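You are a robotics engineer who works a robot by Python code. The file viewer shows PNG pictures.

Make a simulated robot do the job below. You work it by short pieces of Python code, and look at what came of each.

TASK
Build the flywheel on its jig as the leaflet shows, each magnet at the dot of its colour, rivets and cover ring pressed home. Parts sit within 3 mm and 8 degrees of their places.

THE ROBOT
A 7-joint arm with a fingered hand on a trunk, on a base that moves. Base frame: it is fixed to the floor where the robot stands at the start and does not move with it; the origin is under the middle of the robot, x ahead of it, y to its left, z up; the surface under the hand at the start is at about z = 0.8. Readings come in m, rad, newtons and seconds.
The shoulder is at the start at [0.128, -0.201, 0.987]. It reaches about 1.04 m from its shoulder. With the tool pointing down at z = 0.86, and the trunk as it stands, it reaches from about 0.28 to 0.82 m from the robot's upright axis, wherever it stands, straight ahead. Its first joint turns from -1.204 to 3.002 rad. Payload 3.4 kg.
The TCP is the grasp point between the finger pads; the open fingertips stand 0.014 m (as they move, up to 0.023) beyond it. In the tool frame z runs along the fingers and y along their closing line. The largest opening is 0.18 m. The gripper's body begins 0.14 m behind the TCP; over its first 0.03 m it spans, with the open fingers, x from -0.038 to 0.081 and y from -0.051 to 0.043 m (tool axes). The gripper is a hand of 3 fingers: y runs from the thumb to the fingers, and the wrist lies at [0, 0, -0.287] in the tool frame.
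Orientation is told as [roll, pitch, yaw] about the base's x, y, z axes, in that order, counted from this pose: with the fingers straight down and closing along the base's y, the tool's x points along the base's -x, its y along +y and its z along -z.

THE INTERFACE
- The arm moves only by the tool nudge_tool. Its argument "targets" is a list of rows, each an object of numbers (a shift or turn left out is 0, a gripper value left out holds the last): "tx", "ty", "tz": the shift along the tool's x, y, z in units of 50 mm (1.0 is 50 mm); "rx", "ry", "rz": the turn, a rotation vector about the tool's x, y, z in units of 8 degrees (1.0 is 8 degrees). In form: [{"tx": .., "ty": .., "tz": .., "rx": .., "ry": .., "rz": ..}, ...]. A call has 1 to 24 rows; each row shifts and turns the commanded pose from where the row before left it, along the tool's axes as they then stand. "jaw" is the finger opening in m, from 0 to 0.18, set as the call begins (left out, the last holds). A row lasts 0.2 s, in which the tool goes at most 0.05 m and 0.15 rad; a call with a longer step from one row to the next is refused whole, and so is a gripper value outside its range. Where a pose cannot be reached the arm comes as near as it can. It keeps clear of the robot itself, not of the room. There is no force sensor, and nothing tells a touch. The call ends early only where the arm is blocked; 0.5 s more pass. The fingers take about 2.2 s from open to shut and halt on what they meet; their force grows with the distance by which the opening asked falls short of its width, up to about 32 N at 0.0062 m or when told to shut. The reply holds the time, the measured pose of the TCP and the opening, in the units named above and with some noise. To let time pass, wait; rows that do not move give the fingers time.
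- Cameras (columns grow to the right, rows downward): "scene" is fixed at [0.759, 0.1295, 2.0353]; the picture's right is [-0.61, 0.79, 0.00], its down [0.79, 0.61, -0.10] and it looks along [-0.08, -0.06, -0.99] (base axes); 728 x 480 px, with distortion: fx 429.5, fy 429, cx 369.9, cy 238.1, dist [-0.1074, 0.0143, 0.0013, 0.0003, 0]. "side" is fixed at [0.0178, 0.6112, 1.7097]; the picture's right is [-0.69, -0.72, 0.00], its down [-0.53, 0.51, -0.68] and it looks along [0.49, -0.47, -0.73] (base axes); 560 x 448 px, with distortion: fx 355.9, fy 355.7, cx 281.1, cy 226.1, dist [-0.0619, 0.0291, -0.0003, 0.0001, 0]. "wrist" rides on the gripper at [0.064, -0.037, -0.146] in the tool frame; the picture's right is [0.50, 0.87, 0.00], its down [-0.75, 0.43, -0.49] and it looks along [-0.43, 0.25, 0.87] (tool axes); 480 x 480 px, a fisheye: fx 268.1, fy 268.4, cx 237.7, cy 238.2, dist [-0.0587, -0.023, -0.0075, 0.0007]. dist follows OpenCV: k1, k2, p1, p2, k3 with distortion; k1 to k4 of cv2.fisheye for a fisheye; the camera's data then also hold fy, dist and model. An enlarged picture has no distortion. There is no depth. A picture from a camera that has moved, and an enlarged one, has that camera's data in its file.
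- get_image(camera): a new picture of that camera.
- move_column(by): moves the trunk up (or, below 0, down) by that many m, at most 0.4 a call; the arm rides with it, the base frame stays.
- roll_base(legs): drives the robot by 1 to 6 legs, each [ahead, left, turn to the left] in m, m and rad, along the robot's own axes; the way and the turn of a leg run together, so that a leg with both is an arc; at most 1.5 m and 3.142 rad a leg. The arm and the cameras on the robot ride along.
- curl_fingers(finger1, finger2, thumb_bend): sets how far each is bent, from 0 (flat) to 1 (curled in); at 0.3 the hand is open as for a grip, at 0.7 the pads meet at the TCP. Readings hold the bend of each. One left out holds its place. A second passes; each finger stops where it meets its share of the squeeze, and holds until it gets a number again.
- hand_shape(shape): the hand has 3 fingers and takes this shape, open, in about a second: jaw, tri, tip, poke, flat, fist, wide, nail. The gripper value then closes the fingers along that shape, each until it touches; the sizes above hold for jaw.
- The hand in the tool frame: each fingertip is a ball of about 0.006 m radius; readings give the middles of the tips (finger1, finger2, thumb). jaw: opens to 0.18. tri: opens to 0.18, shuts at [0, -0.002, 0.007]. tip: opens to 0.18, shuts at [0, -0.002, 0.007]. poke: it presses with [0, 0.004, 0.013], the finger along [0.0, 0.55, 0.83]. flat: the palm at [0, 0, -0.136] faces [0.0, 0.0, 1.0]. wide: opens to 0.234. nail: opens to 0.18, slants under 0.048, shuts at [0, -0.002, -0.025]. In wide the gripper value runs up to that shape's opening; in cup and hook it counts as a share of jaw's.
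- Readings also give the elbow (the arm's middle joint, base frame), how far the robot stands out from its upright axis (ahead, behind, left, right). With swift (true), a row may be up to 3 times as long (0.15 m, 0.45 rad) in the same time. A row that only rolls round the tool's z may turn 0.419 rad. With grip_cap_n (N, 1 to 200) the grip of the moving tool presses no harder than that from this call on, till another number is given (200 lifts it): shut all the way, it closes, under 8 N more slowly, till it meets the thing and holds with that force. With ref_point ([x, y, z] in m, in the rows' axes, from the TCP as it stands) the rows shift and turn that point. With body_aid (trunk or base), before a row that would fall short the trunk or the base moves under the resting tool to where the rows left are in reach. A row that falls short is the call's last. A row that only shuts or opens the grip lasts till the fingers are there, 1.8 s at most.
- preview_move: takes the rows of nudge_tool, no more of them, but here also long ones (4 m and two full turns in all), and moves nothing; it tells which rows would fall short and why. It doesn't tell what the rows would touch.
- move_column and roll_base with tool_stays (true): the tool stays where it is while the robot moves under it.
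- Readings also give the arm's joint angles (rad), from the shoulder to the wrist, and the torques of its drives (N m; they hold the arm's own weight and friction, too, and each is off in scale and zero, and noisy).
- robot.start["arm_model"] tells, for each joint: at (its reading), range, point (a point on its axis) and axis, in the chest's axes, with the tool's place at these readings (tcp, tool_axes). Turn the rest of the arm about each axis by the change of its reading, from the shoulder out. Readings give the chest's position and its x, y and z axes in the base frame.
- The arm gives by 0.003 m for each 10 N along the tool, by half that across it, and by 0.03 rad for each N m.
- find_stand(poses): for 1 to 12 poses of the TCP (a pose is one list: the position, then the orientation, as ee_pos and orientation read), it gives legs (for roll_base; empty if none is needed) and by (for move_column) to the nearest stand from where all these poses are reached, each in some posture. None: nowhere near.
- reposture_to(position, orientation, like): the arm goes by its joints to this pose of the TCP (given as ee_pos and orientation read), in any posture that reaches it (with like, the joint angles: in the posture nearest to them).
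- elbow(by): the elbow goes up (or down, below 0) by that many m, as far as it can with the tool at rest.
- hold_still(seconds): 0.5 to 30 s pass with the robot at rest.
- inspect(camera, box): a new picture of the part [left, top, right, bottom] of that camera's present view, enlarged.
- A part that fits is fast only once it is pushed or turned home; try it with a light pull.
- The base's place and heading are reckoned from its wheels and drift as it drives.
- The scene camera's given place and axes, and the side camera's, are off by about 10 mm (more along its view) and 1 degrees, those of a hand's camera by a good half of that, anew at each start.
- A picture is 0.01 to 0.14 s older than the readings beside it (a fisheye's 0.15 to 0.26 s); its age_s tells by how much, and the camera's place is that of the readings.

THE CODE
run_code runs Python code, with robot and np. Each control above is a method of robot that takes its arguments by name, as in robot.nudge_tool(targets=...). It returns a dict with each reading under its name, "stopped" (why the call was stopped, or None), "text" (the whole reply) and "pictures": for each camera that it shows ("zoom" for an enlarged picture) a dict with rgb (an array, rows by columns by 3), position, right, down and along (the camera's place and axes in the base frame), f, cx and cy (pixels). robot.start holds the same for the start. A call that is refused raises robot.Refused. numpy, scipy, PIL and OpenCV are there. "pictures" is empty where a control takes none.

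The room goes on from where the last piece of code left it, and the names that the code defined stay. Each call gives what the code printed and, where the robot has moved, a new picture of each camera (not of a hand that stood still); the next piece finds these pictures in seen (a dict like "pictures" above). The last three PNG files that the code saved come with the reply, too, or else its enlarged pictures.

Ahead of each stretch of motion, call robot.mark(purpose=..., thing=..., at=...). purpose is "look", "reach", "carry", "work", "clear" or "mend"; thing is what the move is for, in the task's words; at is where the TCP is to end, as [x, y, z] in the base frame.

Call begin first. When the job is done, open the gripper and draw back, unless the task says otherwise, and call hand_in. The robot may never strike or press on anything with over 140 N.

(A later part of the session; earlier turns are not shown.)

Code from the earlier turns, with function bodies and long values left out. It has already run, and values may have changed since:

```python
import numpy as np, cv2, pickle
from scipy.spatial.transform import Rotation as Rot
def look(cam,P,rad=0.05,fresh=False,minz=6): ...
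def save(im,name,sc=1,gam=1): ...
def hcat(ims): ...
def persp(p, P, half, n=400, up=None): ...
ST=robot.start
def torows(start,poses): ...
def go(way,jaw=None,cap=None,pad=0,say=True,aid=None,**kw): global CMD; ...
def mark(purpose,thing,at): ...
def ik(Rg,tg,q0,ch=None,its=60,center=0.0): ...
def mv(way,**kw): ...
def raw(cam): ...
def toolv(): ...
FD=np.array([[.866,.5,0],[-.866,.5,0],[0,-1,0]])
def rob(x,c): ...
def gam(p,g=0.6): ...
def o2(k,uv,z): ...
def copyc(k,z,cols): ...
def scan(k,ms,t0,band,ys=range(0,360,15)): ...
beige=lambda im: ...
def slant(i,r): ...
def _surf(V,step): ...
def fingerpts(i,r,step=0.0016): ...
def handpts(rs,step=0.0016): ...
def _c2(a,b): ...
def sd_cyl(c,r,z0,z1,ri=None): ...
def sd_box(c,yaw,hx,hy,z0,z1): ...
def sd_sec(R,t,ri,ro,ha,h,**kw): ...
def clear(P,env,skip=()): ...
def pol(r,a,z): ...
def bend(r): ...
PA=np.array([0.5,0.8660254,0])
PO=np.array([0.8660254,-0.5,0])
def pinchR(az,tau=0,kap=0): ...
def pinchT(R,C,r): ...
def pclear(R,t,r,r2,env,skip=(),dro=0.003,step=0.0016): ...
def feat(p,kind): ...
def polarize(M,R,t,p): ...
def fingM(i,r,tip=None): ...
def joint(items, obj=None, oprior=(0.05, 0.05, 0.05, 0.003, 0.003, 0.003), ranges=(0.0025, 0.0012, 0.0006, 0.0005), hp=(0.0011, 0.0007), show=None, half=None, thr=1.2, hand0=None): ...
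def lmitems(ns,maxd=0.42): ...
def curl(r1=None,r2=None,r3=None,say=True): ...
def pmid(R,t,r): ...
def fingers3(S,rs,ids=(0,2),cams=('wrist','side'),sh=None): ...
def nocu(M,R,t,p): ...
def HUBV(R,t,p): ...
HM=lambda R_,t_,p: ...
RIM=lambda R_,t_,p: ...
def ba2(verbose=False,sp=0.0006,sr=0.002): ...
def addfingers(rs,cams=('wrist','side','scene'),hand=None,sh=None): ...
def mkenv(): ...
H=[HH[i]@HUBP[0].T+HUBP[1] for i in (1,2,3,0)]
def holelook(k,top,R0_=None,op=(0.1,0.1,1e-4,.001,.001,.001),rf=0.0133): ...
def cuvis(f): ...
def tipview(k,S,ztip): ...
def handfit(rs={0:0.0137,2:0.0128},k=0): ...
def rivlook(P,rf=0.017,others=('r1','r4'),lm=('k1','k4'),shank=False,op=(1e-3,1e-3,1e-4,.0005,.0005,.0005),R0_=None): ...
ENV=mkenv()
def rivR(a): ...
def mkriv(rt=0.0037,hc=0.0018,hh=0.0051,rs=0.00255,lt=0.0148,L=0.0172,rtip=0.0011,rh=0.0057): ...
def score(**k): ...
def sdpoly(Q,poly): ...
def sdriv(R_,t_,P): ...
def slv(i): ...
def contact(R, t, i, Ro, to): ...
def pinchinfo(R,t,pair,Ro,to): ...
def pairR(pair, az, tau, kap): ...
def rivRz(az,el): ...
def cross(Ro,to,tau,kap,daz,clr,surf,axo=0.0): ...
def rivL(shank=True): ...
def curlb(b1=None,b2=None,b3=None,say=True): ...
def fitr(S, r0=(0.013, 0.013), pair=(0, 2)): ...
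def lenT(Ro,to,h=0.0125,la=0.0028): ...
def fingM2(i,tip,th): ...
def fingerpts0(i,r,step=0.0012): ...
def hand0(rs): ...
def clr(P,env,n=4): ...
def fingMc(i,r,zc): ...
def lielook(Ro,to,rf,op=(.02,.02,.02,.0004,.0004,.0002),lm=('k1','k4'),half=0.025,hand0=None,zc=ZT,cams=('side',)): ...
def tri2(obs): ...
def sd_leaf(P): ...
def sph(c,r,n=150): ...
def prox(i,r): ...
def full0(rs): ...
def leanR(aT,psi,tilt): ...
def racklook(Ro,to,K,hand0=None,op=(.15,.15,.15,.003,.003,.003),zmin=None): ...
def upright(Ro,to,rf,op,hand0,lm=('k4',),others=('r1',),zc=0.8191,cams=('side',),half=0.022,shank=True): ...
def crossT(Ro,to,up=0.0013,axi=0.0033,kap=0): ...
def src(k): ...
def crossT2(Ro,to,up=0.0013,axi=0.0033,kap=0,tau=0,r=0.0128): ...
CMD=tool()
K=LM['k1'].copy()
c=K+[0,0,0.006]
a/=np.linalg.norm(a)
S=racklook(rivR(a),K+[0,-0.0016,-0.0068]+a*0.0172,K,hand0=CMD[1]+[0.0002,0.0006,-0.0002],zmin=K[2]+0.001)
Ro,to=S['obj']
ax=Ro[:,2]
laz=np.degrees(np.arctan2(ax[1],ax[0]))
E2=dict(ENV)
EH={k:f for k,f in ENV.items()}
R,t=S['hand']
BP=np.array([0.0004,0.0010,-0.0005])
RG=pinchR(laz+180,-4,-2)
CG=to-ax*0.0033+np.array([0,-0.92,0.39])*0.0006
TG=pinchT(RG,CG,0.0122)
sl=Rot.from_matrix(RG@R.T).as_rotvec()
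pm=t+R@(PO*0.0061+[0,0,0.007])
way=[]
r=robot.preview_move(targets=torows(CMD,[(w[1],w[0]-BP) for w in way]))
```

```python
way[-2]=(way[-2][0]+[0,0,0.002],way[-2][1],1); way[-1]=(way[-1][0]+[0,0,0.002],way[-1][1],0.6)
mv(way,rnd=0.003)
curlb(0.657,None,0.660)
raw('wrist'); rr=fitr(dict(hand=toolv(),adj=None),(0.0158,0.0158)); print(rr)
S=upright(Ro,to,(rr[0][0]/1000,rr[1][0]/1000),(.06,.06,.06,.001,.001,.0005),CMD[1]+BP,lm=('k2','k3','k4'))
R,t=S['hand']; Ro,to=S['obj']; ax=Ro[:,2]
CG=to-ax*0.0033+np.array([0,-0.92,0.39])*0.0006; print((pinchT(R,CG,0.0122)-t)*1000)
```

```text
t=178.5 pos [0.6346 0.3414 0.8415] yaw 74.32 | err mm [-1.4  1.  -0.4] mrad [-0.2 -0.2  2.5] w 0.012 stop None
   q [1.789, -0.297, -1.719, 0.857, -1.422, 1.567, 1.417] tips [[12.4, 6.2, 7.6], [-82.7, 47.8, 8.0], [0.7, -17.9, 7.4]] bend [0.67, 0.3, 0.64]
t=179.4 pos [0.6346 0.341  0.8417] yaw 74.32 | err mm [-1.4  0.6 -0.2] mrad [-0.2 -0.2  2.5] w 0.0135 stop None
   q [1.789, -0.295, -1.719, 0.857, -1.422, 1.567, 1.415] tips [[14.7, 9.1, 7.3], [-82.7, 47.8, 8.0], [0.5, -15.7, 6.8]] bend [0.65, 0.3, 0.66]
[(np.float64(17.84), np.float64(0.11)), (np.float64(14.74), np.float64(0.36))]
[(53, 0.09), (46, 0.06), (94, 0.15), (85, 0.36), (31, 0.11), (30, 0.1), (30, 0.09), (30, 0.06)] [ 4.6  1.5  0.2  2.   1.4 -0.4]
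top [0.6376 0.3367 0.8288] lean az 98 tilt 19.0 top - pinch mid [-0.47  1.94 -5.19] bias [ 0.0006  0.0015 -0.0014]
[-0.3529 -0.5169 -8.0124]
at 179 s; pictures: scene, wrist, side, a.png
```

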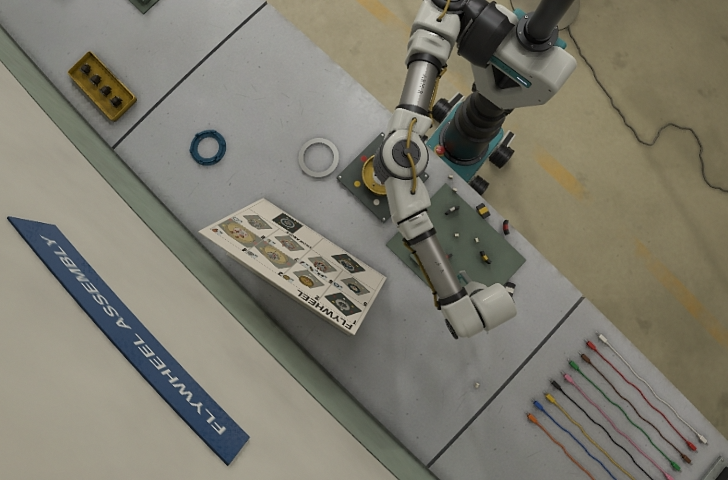

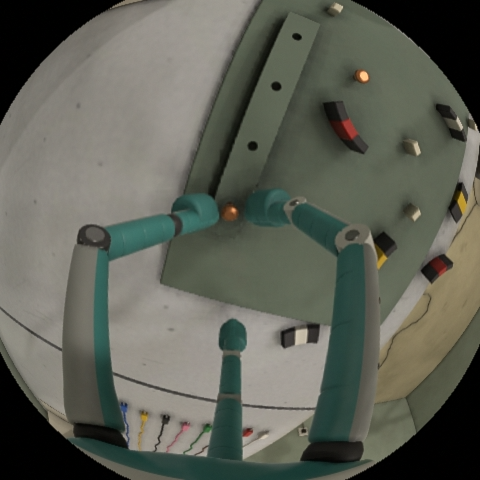

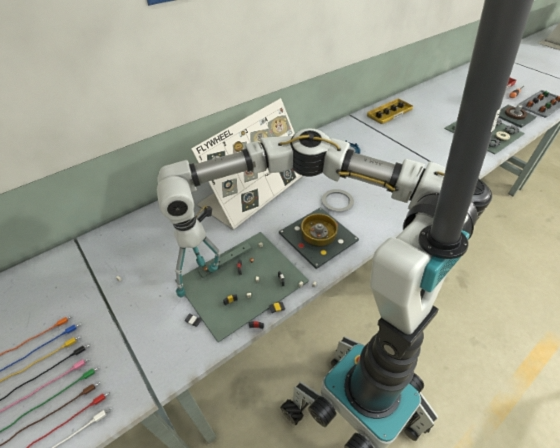

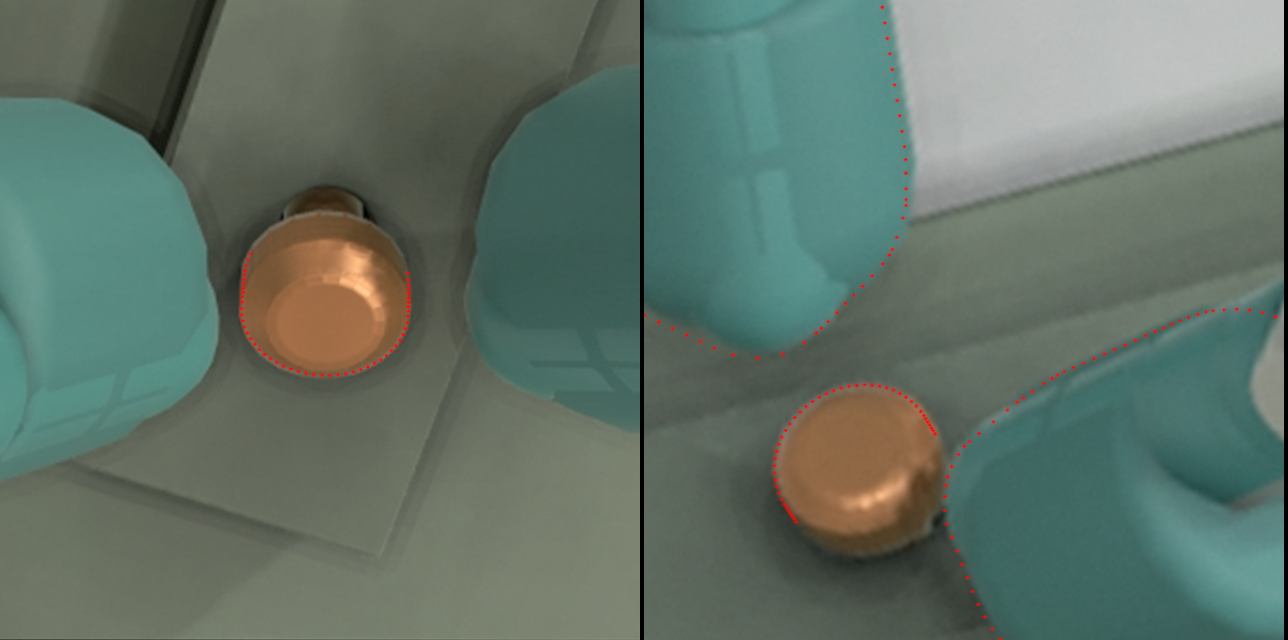

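```python
go([(CMD[1]+[-0.0002,-0.0004,-0.0078],CMD[0],0.15)],pad=3)
raw('wrist'); rr=fitr(S,(0.0175,0.015)); print(rr)
S=upright(Ro,to,(rr[0][0]/1000,rr[1][0]/1000),(.04,.04,.04,.0005,.0005,.0003),CMD[1]+[0.0006,0.0013,-0.0012],lm=('k2','k3','k4'))
R,t=S['hand']; Ro,to=S['obj']; ax=Ro[:,2]
for i in (0,2):
    B=t+R@(FD[i]*0.0122+[0,0,0.007]); q=(B-to)@Ro; n_=np.cross(R@PA,ax); print(i,'z above rack %.1f'%((B[2]-K[2])*1000),'axial %.1f'%(q[2]*1000),'radial %.1f'%(np.hypot(q[0],q[1])*1000),'side %.1f'%((B-to)@n_*1000),n_)
print(ST['joint torques'])
```

```text
t=180.5 pos [0.6348 0.3393 0.8344] yaw 74.32 | err mm [-1.  -0.7  0.3] mrad [-0.2 -0.2  2.5] w 0.0135 stop None
   q [1.778, -0.293, -1.724, 0.862, -1.428, 1.559, 1.419] tips [[14.7, 9.1, 7.3], [-82.7, 47.8, 8.0], [0.5, -15.7, 6.8]] bend [0.65, 0.3, 0.66]
[(np.float64(17.72), np.float64(-0.02)), (np.float64(14.7), np.float64(0.46))]
[(45, 0.09), (30, 0.06), (80, 0.2), (66, 0.39), (31, 0.09), (30, 0.1), (30, 0.07)] [ 1.   0.5  0.2  1.7  2.4 -1. ]
top [0.6375 0.3367 0.8289] lean az 101 tilt 20.3 top - pinch mid [-0.21  2.39  2.53] bias [ 0.0005  0.0016 -0.0013]
0 z above rack 7.6 axial -2.8 radial 10.7 side -0.6 [-0.2421  0.9062 -0.3463]
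2 z above rack 6.9 axial -3.1 radial 10.5 side -0.6 [-0.2421  0.9062 -0.3463]
[24.81, 0.38, 7.54, -0.47, 0.8, 0.17, 0.19]
at 181 s; pictures: scene, wrist, side, a.png
```

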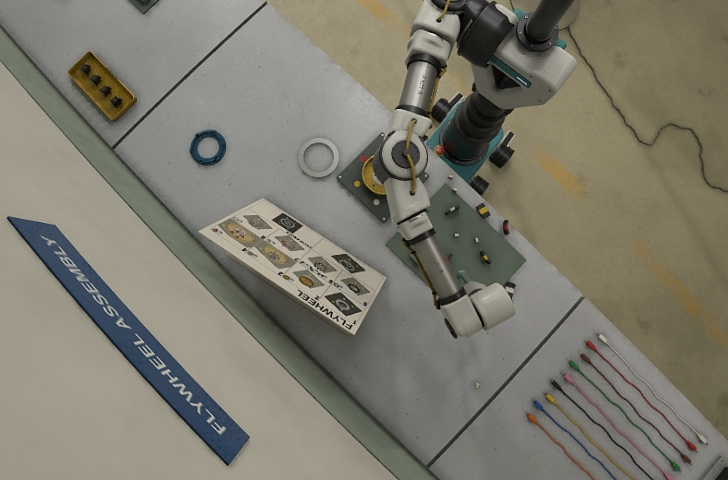

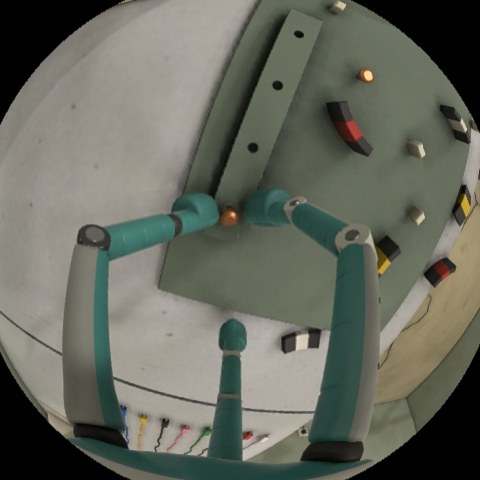

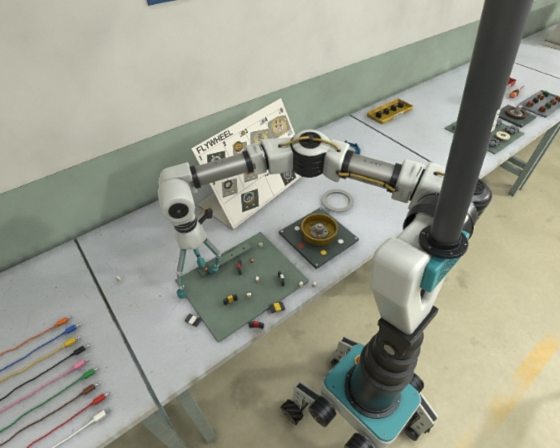

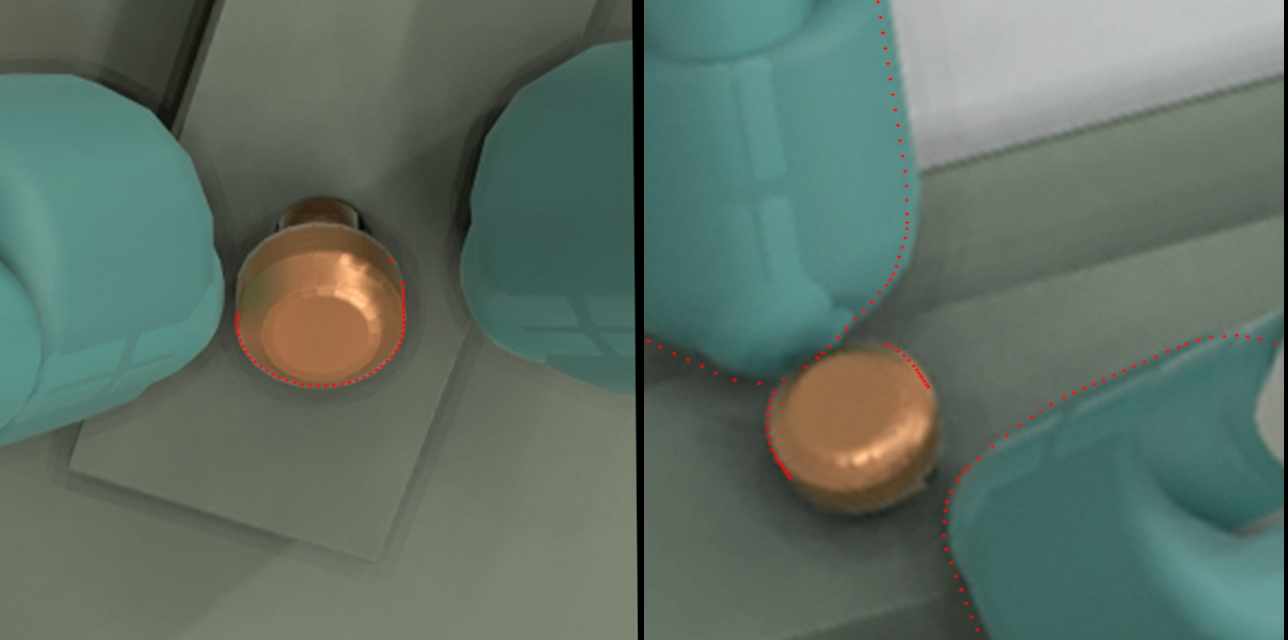

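```python
curlb(0.682,None,0.681)
raw('wrist'); R,t=toolv(); c=pmid(R,t,0.0134)
pw=look('wrist',c,0.018); q=persp(pw,c,0.017,900); im=q['rgb'].copy()
save(hcat([im,persp(look('side',c,0.035),c+[0,0,0.003],0.022,900,up=[0,0,1])]),'a.png',gam=0.7); print(fitr(S,(0.012,0.011)))
```

```text
t=181.7 pos [0.6361 0.3392 0.835 ] yaw 74.32 | err mm [ 0.3 -0.8  0.9] mrad [-0.2 -0.2  2.5] w 0.0047 stop None
   q [1.778, -0.293, -1.724, 0.862, -1.428, 1.559, 1.419] tips [[9.6, 5.8, 8.2], [-82.7, 47.8, 8.0], [0.0, -10.7, 8.0]] bend [0.67, 0.3, 0.69]
[(np.float64(12.33), np.float64(0.31)), (np.float64(10.62), np.float64(0.91))]
at 182 s; pictures: scene, wrist, side, a.png
```

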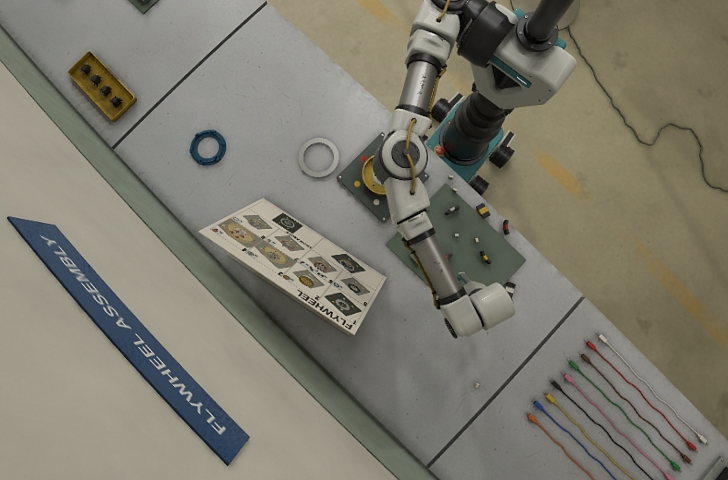

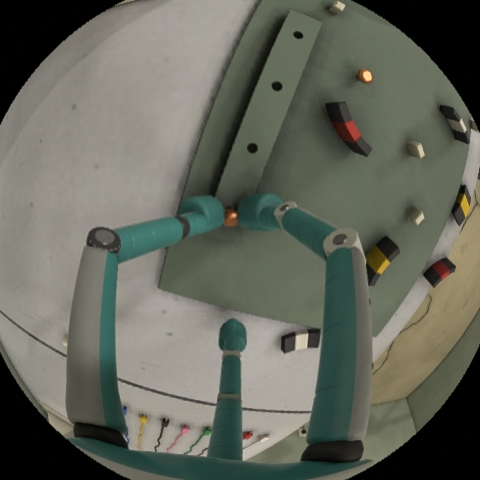

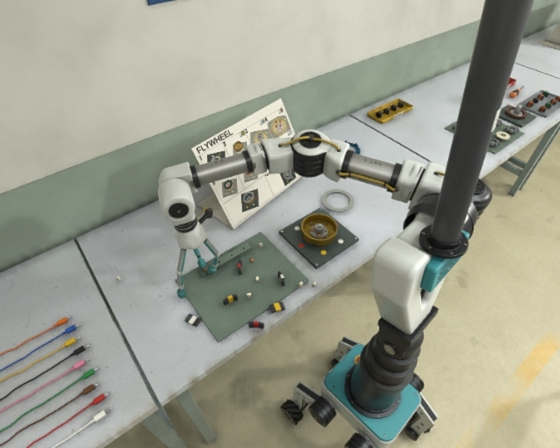

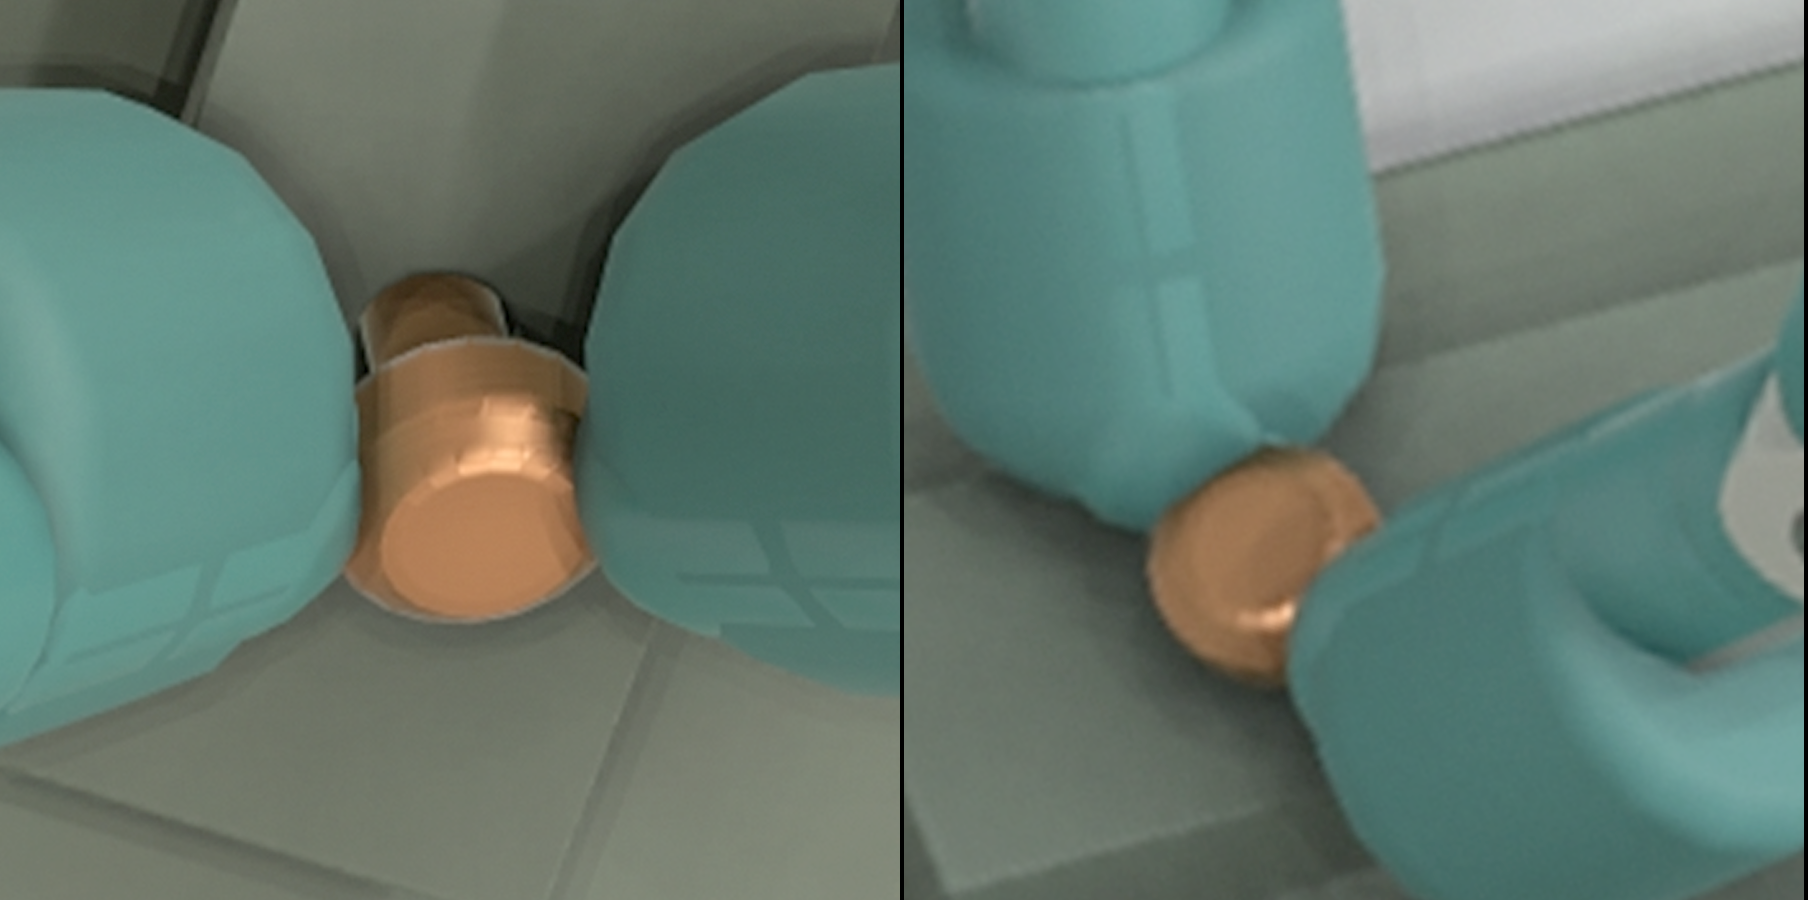

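```python
mark('carry','rivet',H[3]+[0,0,0.02])
go([(CMD[1]+[-0.0008,0.0028,0.007],CMD[0],0.15),(CMD[1]+[-0.001,0.003,0.016],CMD[0],0.3)],pad=3,rnd=0.002)
raw('wrist'); R,t=toolv(); th=CMD[1]+[0.0006,0.0015,-0.0012]; c=pmid(R,th,0.0115); sh=[]
a=rivRz(108,64); t0=c+a[:,2]*0.003
pw=look('wrist',c,0.025); pd=look('side',c,0.04)
items=[(feat(pw,'cu'),rivL(),'obj'),(feat(pd,'cu'),cuvis(rivL()),'obj')]+lmitems(('k1','k2','k3','k4'))
S=joint(items,(a,t0),oprior=(.2,.2,.2,.003,.003,.002),show=sh,hp=(0.002,0.0008),half=0.018,ranges=(0.003,0.002,0.001,0.0005),hand0=th)
R,t=S['hand']; Ro,to=S['obj']; print(S['fit'],t-CMD[1]); print('top',to,'az %.1f el %.1f'%(np.degrees(np.arctan2(Ro[1,2],Ro[0,2])),np.degrees(np.arcsin(Ro[2,2]))))
RI=(R.T@Ro,R.T@(to-t)); print(RI[0][:,2],RI[1], 'band centre in tool',RI[1]-RI[0][:,2]*0.0034, S['sd'][6:])
save(hcat(sh[:2]),'a.png',gam=0.8)
```

```text
t=183.0 pos [0.6341 0.3417 0.8499] yaw 74.32 | err mm [-0.7 -1.3 -0.2] mrad [-0.2 -0.2  2.5] w 0.0049 stop None
   q [1.801, -0.298, -1.71, 0.855, -1.415, 1.578, 1.417] tips [[9.6, 5.8, 8.2], [-82.7, 47.8, 8.0], [0.0, -10.7, 8.0]] bend [0.68, 0.3, 0.68]
[(46, 0.11), (5, 0.16), (30, 0.07), (30, 0.08), (30, 0.05)] [ 0.0002  0.0012 -0.0013]
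top [0.6346 0.3408 0.8483] az 97.5 el 51.0
[-0.5157  0.2432 -0.8215] [ 0.0034 -0.0005  0.0008] band centre in tool [ 0.0051 -0.0013  0.0036] [0.028  0.0835 0.1243 0.0001 0.0001 0.0002]
at 183 s; pictures: scene, wrist, side, a.png
```

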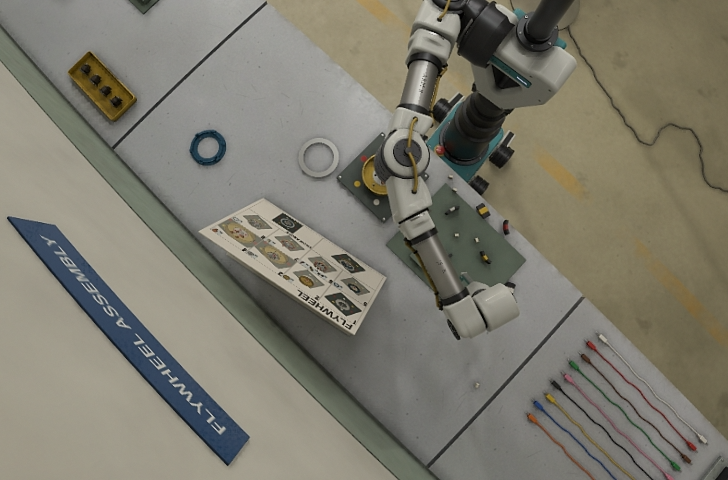

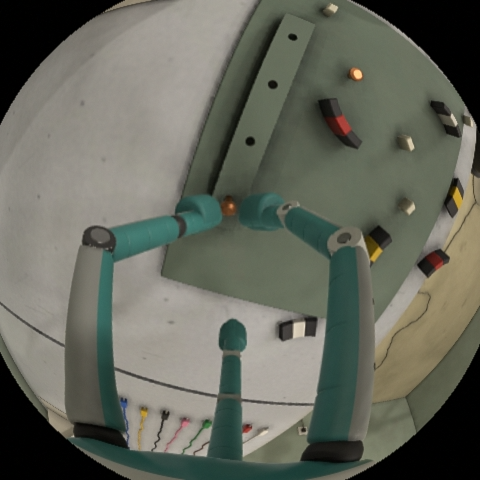

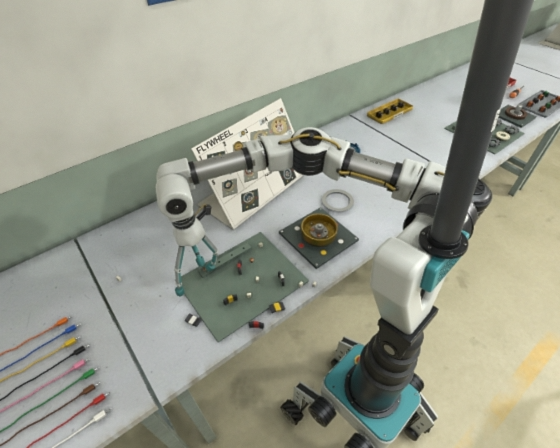

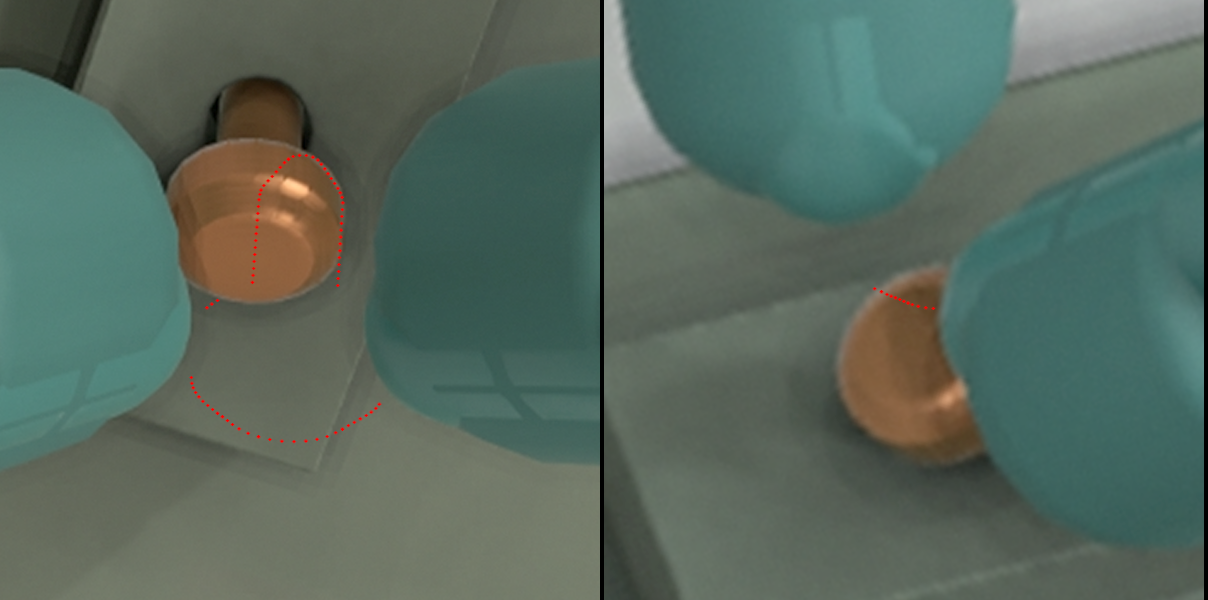

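```python
mark('mend','rivet',CMD[1]+BP-[0,0,0.016])
raw('wrist'); rr=fitr(dict(hand=toolv(),adj=None),(0.0115,0.011)); print(rr)
a=rivRz(101,64)
S=upright(a,np.array([0.6373,0.3380,0.8283]),(rr[0][0]/1000,rr[1][0]/1000),(.15,.15,.15,.002,.002,.001),CMD[1]+[0.0002,0.0012,-0.0013],lm=('k2','k3','k4'))
R,t=S['hand']; Ro,to=S['obj']; print('tip-K',(to-Ro[:,2]*0.0172-K)*1000)
pw=look('wrist',to,0.015); pw['adj']=S['adj']
save(hcat([persp(pw,to-[0,0,0.004],0.012,900),persp(look('side',to,0.02),to,0.015,900,up=[0,0,1])]),'b.png',gam=0.6)
```

```text
[(np.float64(13.22), np.float64(0.67)), (np.float64(12.49), np.float64(0.67))]
[(37, 0.07), (33, 0.05), (48, 0.29), (26, 0.23), (33, 0.08), (30, 0.08), (30, 0.06), (30, 0.07)] [-1.   3.7  0.4  1.5  2.6 -1.1]
top [0.6373 0.3389 0.8295] lean az 98 tilt 27.5 top - pinch mid [  0.74   1.9  -12.86] bias [ 0.0004  0.0013 -0.0013]
tip-K [ 0.176  -2.0233 -4.8419]
at 183 s; pictures: a.png, b.png
```

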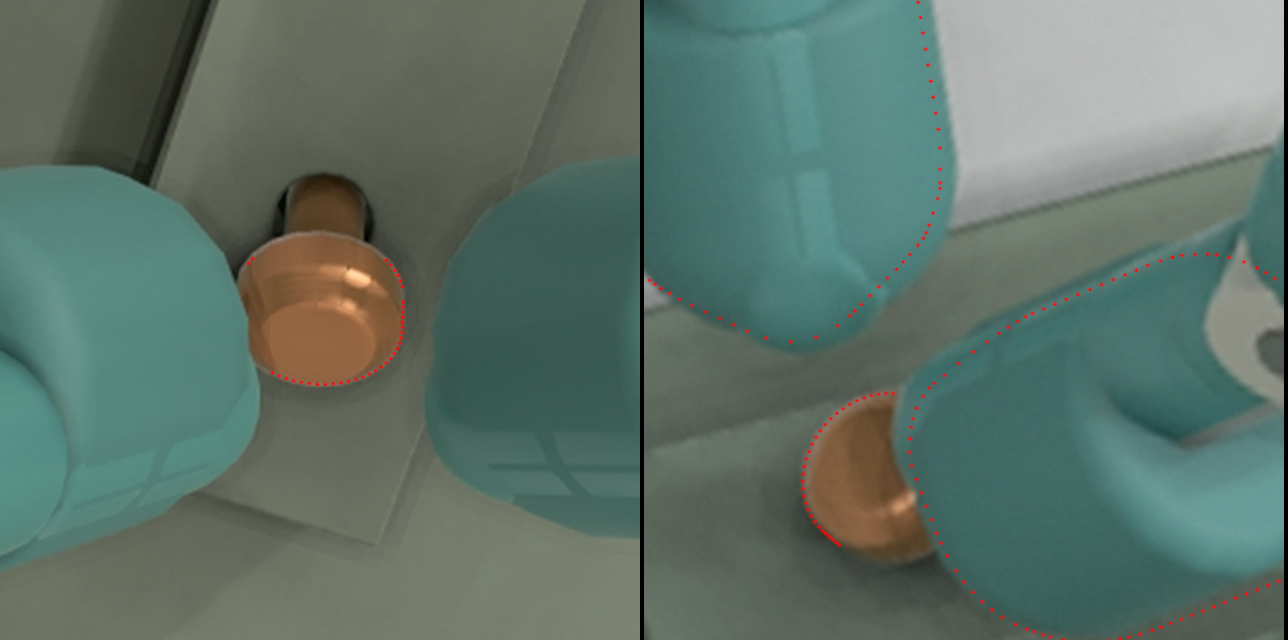

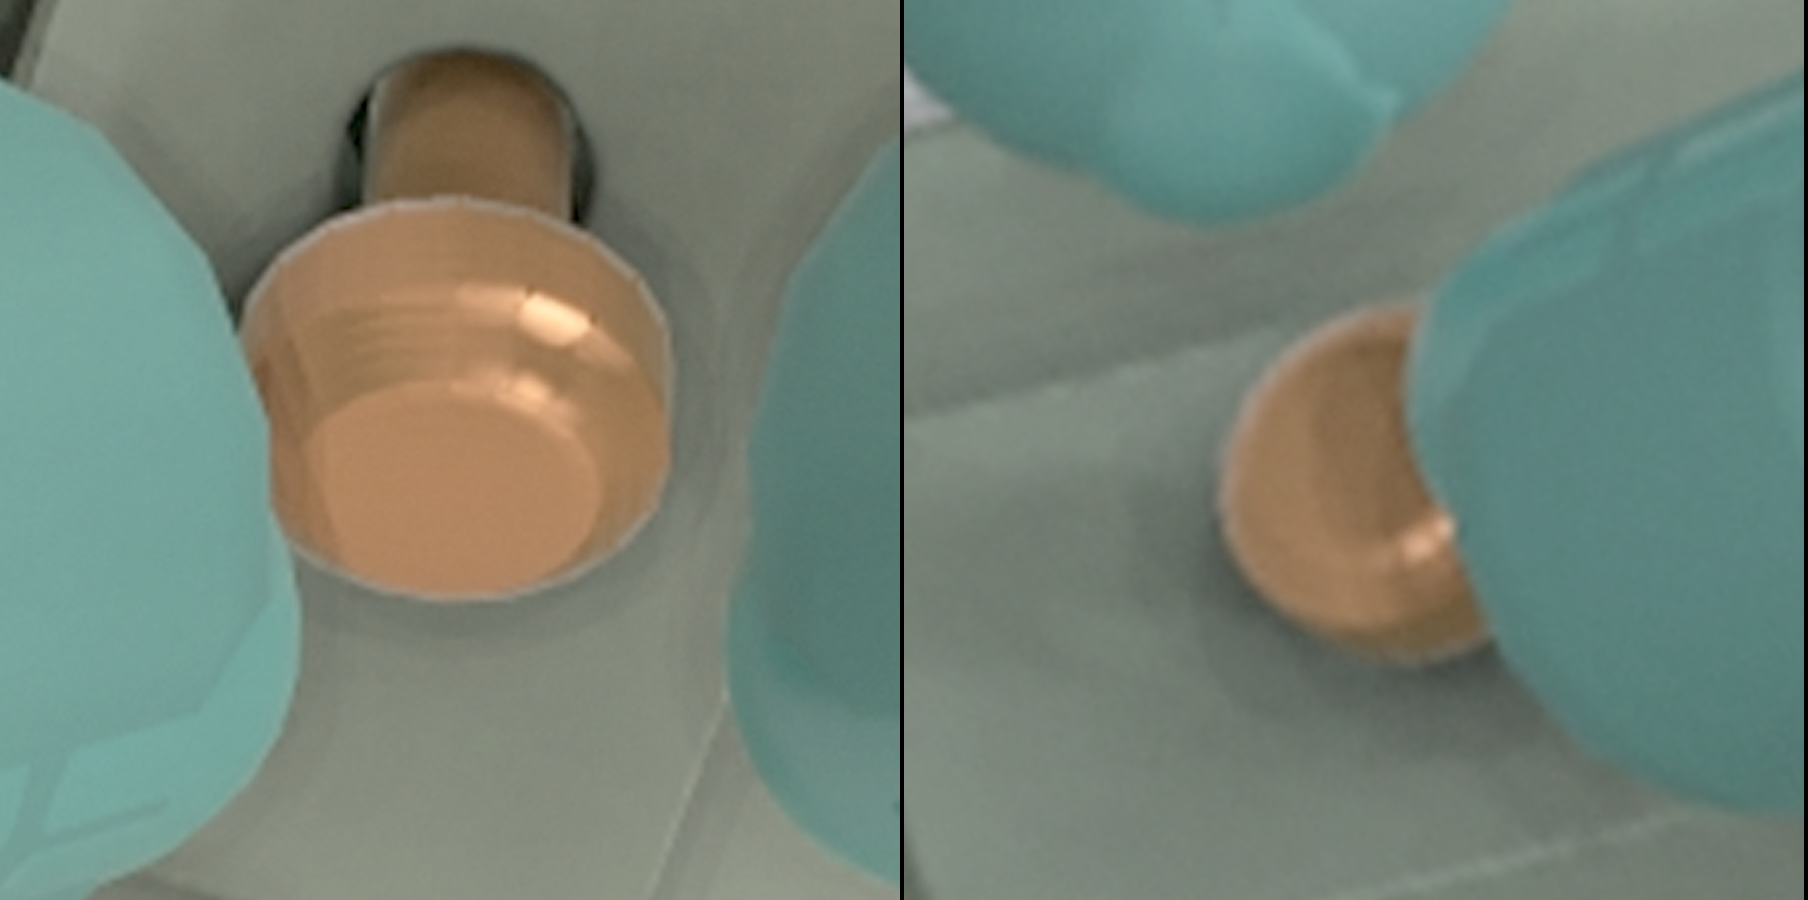

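```python
Ro,to=S['obj']; ax=Ro[:,2]; BC=to-ax*0.0034; print(BC-K)
E2=dict(ENV); E2['riv']=lambda P:sdriv(Ro,to,P)[0]
BP=np.array([0.0005,0.0013,-0.0013])
for az in (195,198,201,205):
    RG=pinchR(az,1,-2.5); TG=pinchT(RG,K+[0,0,0.0072],0.0126); T1=pinchT(RG,[BC[0],BC[1],K[2]+0.0072],0.0150)
    r=robot.preview_move(targets=torows(CMD,[(RG,T1-BP+[0,0,0.01]),(RG,TG-BP)])); q,e,m=ik(RG,TG,ST['joint angles'],center=0.02)
    print(az,clr(hand0([0.0162,0.096,0.0158])@RG.T+T1,E2,3),r['text'][:60],np.round(q,2),np.round((TG-T1)*1000,1))
```

```text
[-0.0007  0.0043  0.0074]
195 [(0.6, 'rack'), (2.0, 'riv'), (13.7, 'mat')] every row is in reach
fingertips at the last pose, as now be [ 1.79 -0.17 -1.75  1.01 -1.38  1.4   2.99] [-0.5 -4.6 -0. ]
198 [(0.6, 'rack'), (2.0, 'riv'), (13.7, 'mat')] every row is in reach
fingertips at the last pose, as now be [ 1.79 -0.17 -1.75  1.01 -1.38  1.41  2.94] [-0.5 -4.7 -0. ]
201 [(0.6, 'rack'), (1.9, 'riv'), (13.7, 'mat')] every row is in reach
fingertips at the last pose, as now be [ 1.79 -0.17 -1.74  1.01 -1.38  1.41  2.88] [-0.4 -4.7 -0. ]
205 [(0.6, 'rack'), (1.9, 'riv'), (13.7, 'mat')] every row is in reach
fingertips at the last pose, as now be [ 1.78 -0.17 -1.74  1.   -1.39  1.42  2.81] [-0.4 -4.8 -0. ]
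at 183 s; pictures: scene, wrist, side
```

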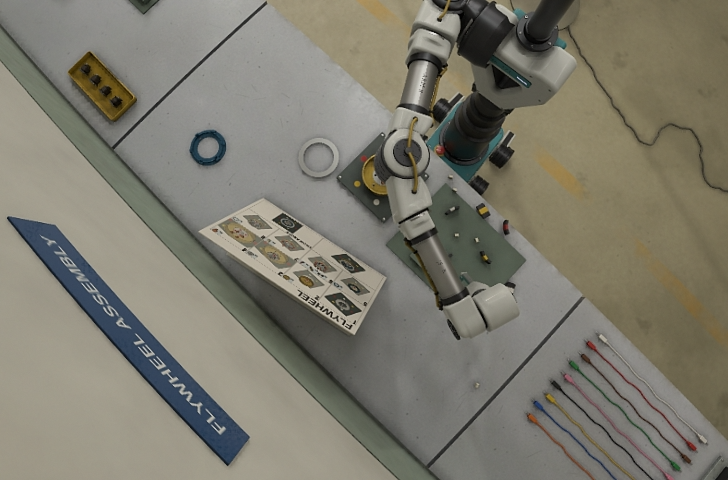

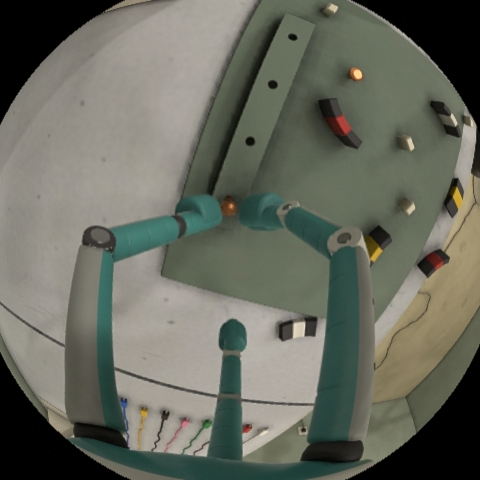

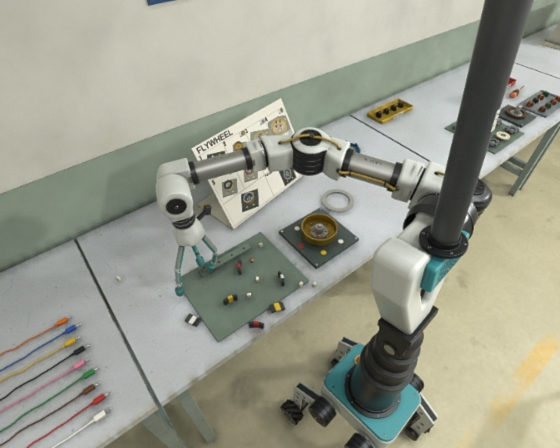

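```python
RG=pinchR(200,1,-2.5); TG=pinchT(RG,K+[0,0,0.0072],0.0126); T1=pinchT(RG,[BC[0],BC[1],K[2]+0.0072],0.0150)
mark('mend','rivet',TG)
curlb(0.658,None,0.658)
mv([(T1+[0,0,0.016],RG),(T1+[0,0,0.010],RG,0.4)],rnd=0.003,pad=3,w=0.148)
raw('wrist'); rr=fitr(dict(hand=toolv(),adj=None),(0.0165,0.0165)); print(rr)
S=upright(Ro,to,(rr[0][0]/1000,rr[1][0]/1000),(.04,.04,.04,.0005,.0005,.0003),CMD[1]+BP,lm=('k2','k3','k4'))
R,t=S['hand']; Ro,to=S['obj']; ax=Ro[:,2]; BC=to-ax*0.0034
print((pinchT(R,[BC[0],BC[1],K[2]+0.0072],0.0150)-t)*1000,(pinchT(R,K+[0,0,0.0072],0.0126)-t)*1000)
```

```text
t=183.9 pos [0.6342 0.3417 0.8497] yaw 74.32 | err mm [-0.6 -1.3 -0.4] mrad [-0.2 -0.2  2.5] w 0.0155 stop None
   q [1.801, -0.298, -1.71, 0.855, -1.415, 1.578, 1.417] tips [[14.1, 9.2, 7.9], [-82.7, 47.8, 8.0], [-0.3, -18.4, 8.0]] bend [0.65, 0.3, 0.66]
t=187.1 pos [0.6426 0.3391 0.8436] yaw -10.04 | err mm [-1.4  0.8 -1.1] mrad [ 1.5  0.  -1. ] w 0.0155 stop None
   q [1.801, -0.183, -1.723, 1.002, -1.389, 1.435, 2.915] tips [[14.1, 9.2, 7.9], [-82.7, 47.8, 8.0], [-0.3, -18.4, 8.0]] bend [0.65, 0.3, 0.66]
[(np.float64(17.46), np.float64(-0.07)), (np.float64(17.31), np.float64(0.61))]
[(59, 0.07), (27, 0.04), (75, 0.2), (33, 0.26), (33, 0.07), (30, 0.11), (30, 0.09)] [-2.1 -1.5  7.7  1.6  1.2 -0.8]
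top [0.6372 0.3387 0.8298] lean az 96 tilt 26.9 top - pinch mid [-1.06  1.01 -6.02] bias [ 0.0008  0.0012 -0.0018]
[-0.4375 -0.0997 -9.5415] [-0.7639 -4.5858 -9.5633]
at 187 s; pictures: scene, wrist, side, a.png
```

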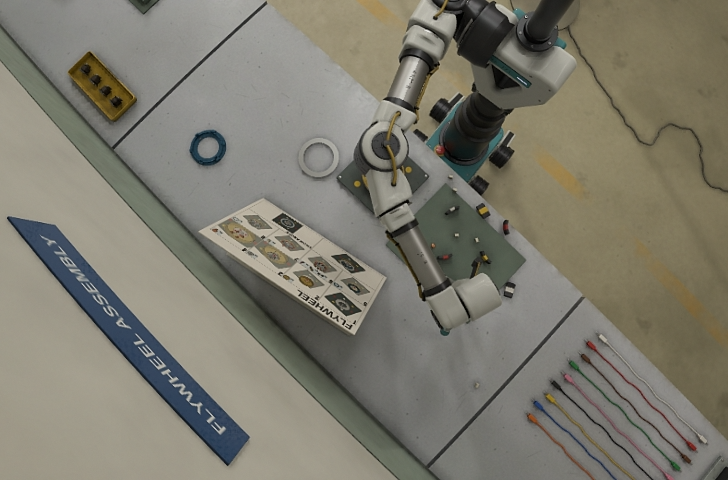

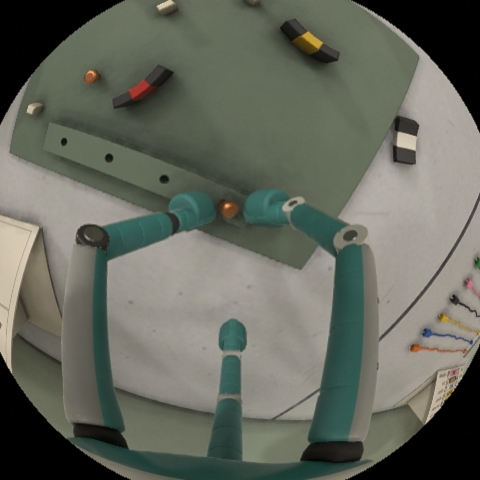

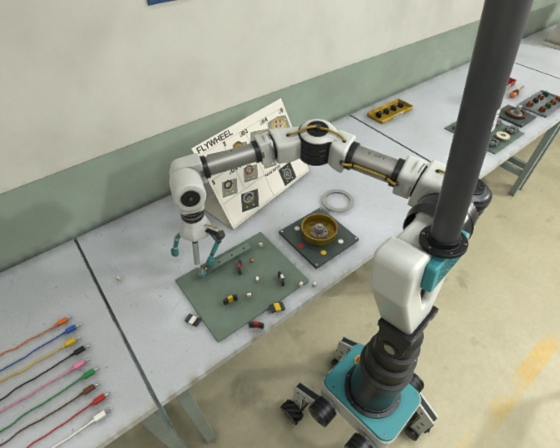

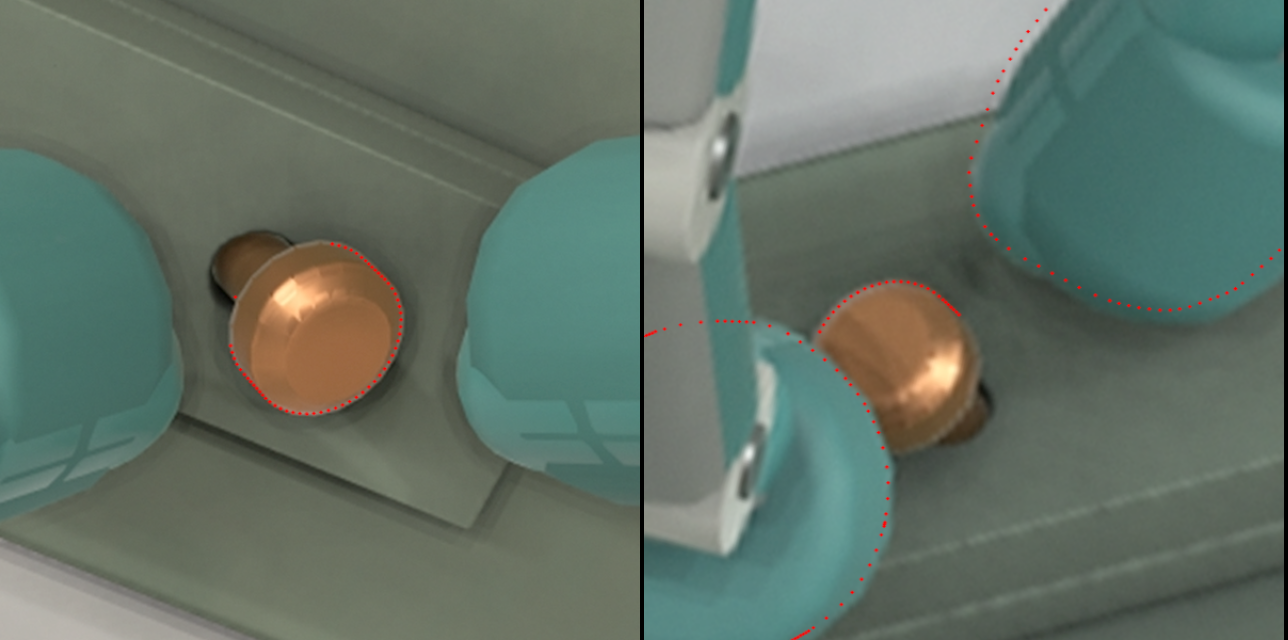

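```python
go([(CMD[1]+[-0.0004,-0.0015,-0.0093],CMD[0],0.2),(CMD[1]+[-0.0010,-0.0048,-0.0094],CMD[0],0.1)],pad=2,rnd=0.001)
curlb(0.675,None,0.675)
raw('wrist'); rr=fitr(dict(hand=toolv(),adj=None),(0.0138,0.0138)); print(rr)
S=upright(np.eye(3),K+[0,0.0005,0.0103],(rr[0][0]/1000,rr[1][0]/1000),(.1,.1,.01,.0015,.0015,.001),CMD[1]+[0.0008,0.0015,-0.0015],lm=('k2','k3','k4'))
R,t=S['hand']; Ro,to=S['obj']; ax=Ro[:,2]; print((to-K)*1000)
def padrel(R,t,Ro,to,z0,r=0.0122):
    for i in (0,2):
        B=t+R@(FD[i]*r+[0,0,0.007]); q=(B-to)@Ro; n_=np.cross(R@PA,Ro[:,2]); print(i,'z above %.1f'%((B[2]-z0)*1000),'axial %.1f'%(q[2]*1000),'radial %.1f'%(np.hypot(q[0],q[1])*1000),'side %.1f'%((B-to)@n_*1000))
padrel(R,t,Ro,to,K[2]); print(ST['joint torques'])
c=to; save(hcat([persp(look('wrist',c,0.018),c,0.015,900),persp(look('side',c,0.035),c,0.02,900,up=[0,0,1])]),'b.png',gam=0.7)
```

```text
t=187.9 pos [0.6421 0.3324 0.836 ] yaw -10.04 | err mm [-0.9 -1.1  0.7] mrad [ 1.5  0.  -1. ] w 0.0151 stop None
   q [1.791, -0.169, -1.73, 1.025, -1.398, 1.421, 2.923] tips [[14.1, 9.2, 7.9], [-82.7, 47.8, 8.0], [-0.3, -18.4, 8.0]] bend [0.65, 0.3, 0.66]
t=188.8 pos [0.6424 0.3321 0.8358] yaw -10.04 | err mm [-0.6 -1.4  0.5] mrad [ 1.5  0.  -1. ] w 0.0085 stop None
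   q [1.791, -0.169, -1.73, 1.023, -1.398, 1.422, 2.922] tips [[10.2, 7.2, 7.8], [-82.7, 47.8, 8.0], [-0.6, -14.7, 7.5]] bend [0.67, 0.3, 0.67]
[(np.float64(13.42), np.float64(0.11)), (np.float64(13.41), np.float64(0.66))]
[(31, 0.07), (31, 0.06), (76, 0.12), (80, 0.36), (33, 0.09), (30, 0.1), (30, 0.09)] [ 0.3 -1.5  2.6  1.   1.9 -1.2]
top [0.6401 0.3331 0.8289] lean az 22 tilt 8.0 top - pinch mid [3.03 0.94 2.  ] bias [ 0.0006  0.0005 -0.0013]
[1.9089 0.0245 9.8254]
0 z above 8.3 axial -1.8 radial 10.7 side -2.1
2 z above 7.4 axial -2.8 radial 10.8 side -2.1
[25.43, 0.08, 8.73, -0.86, 0.8, 0.1, 0.09]
at 189 s; pictures: scene, wrist, side, a.png, b.png
```

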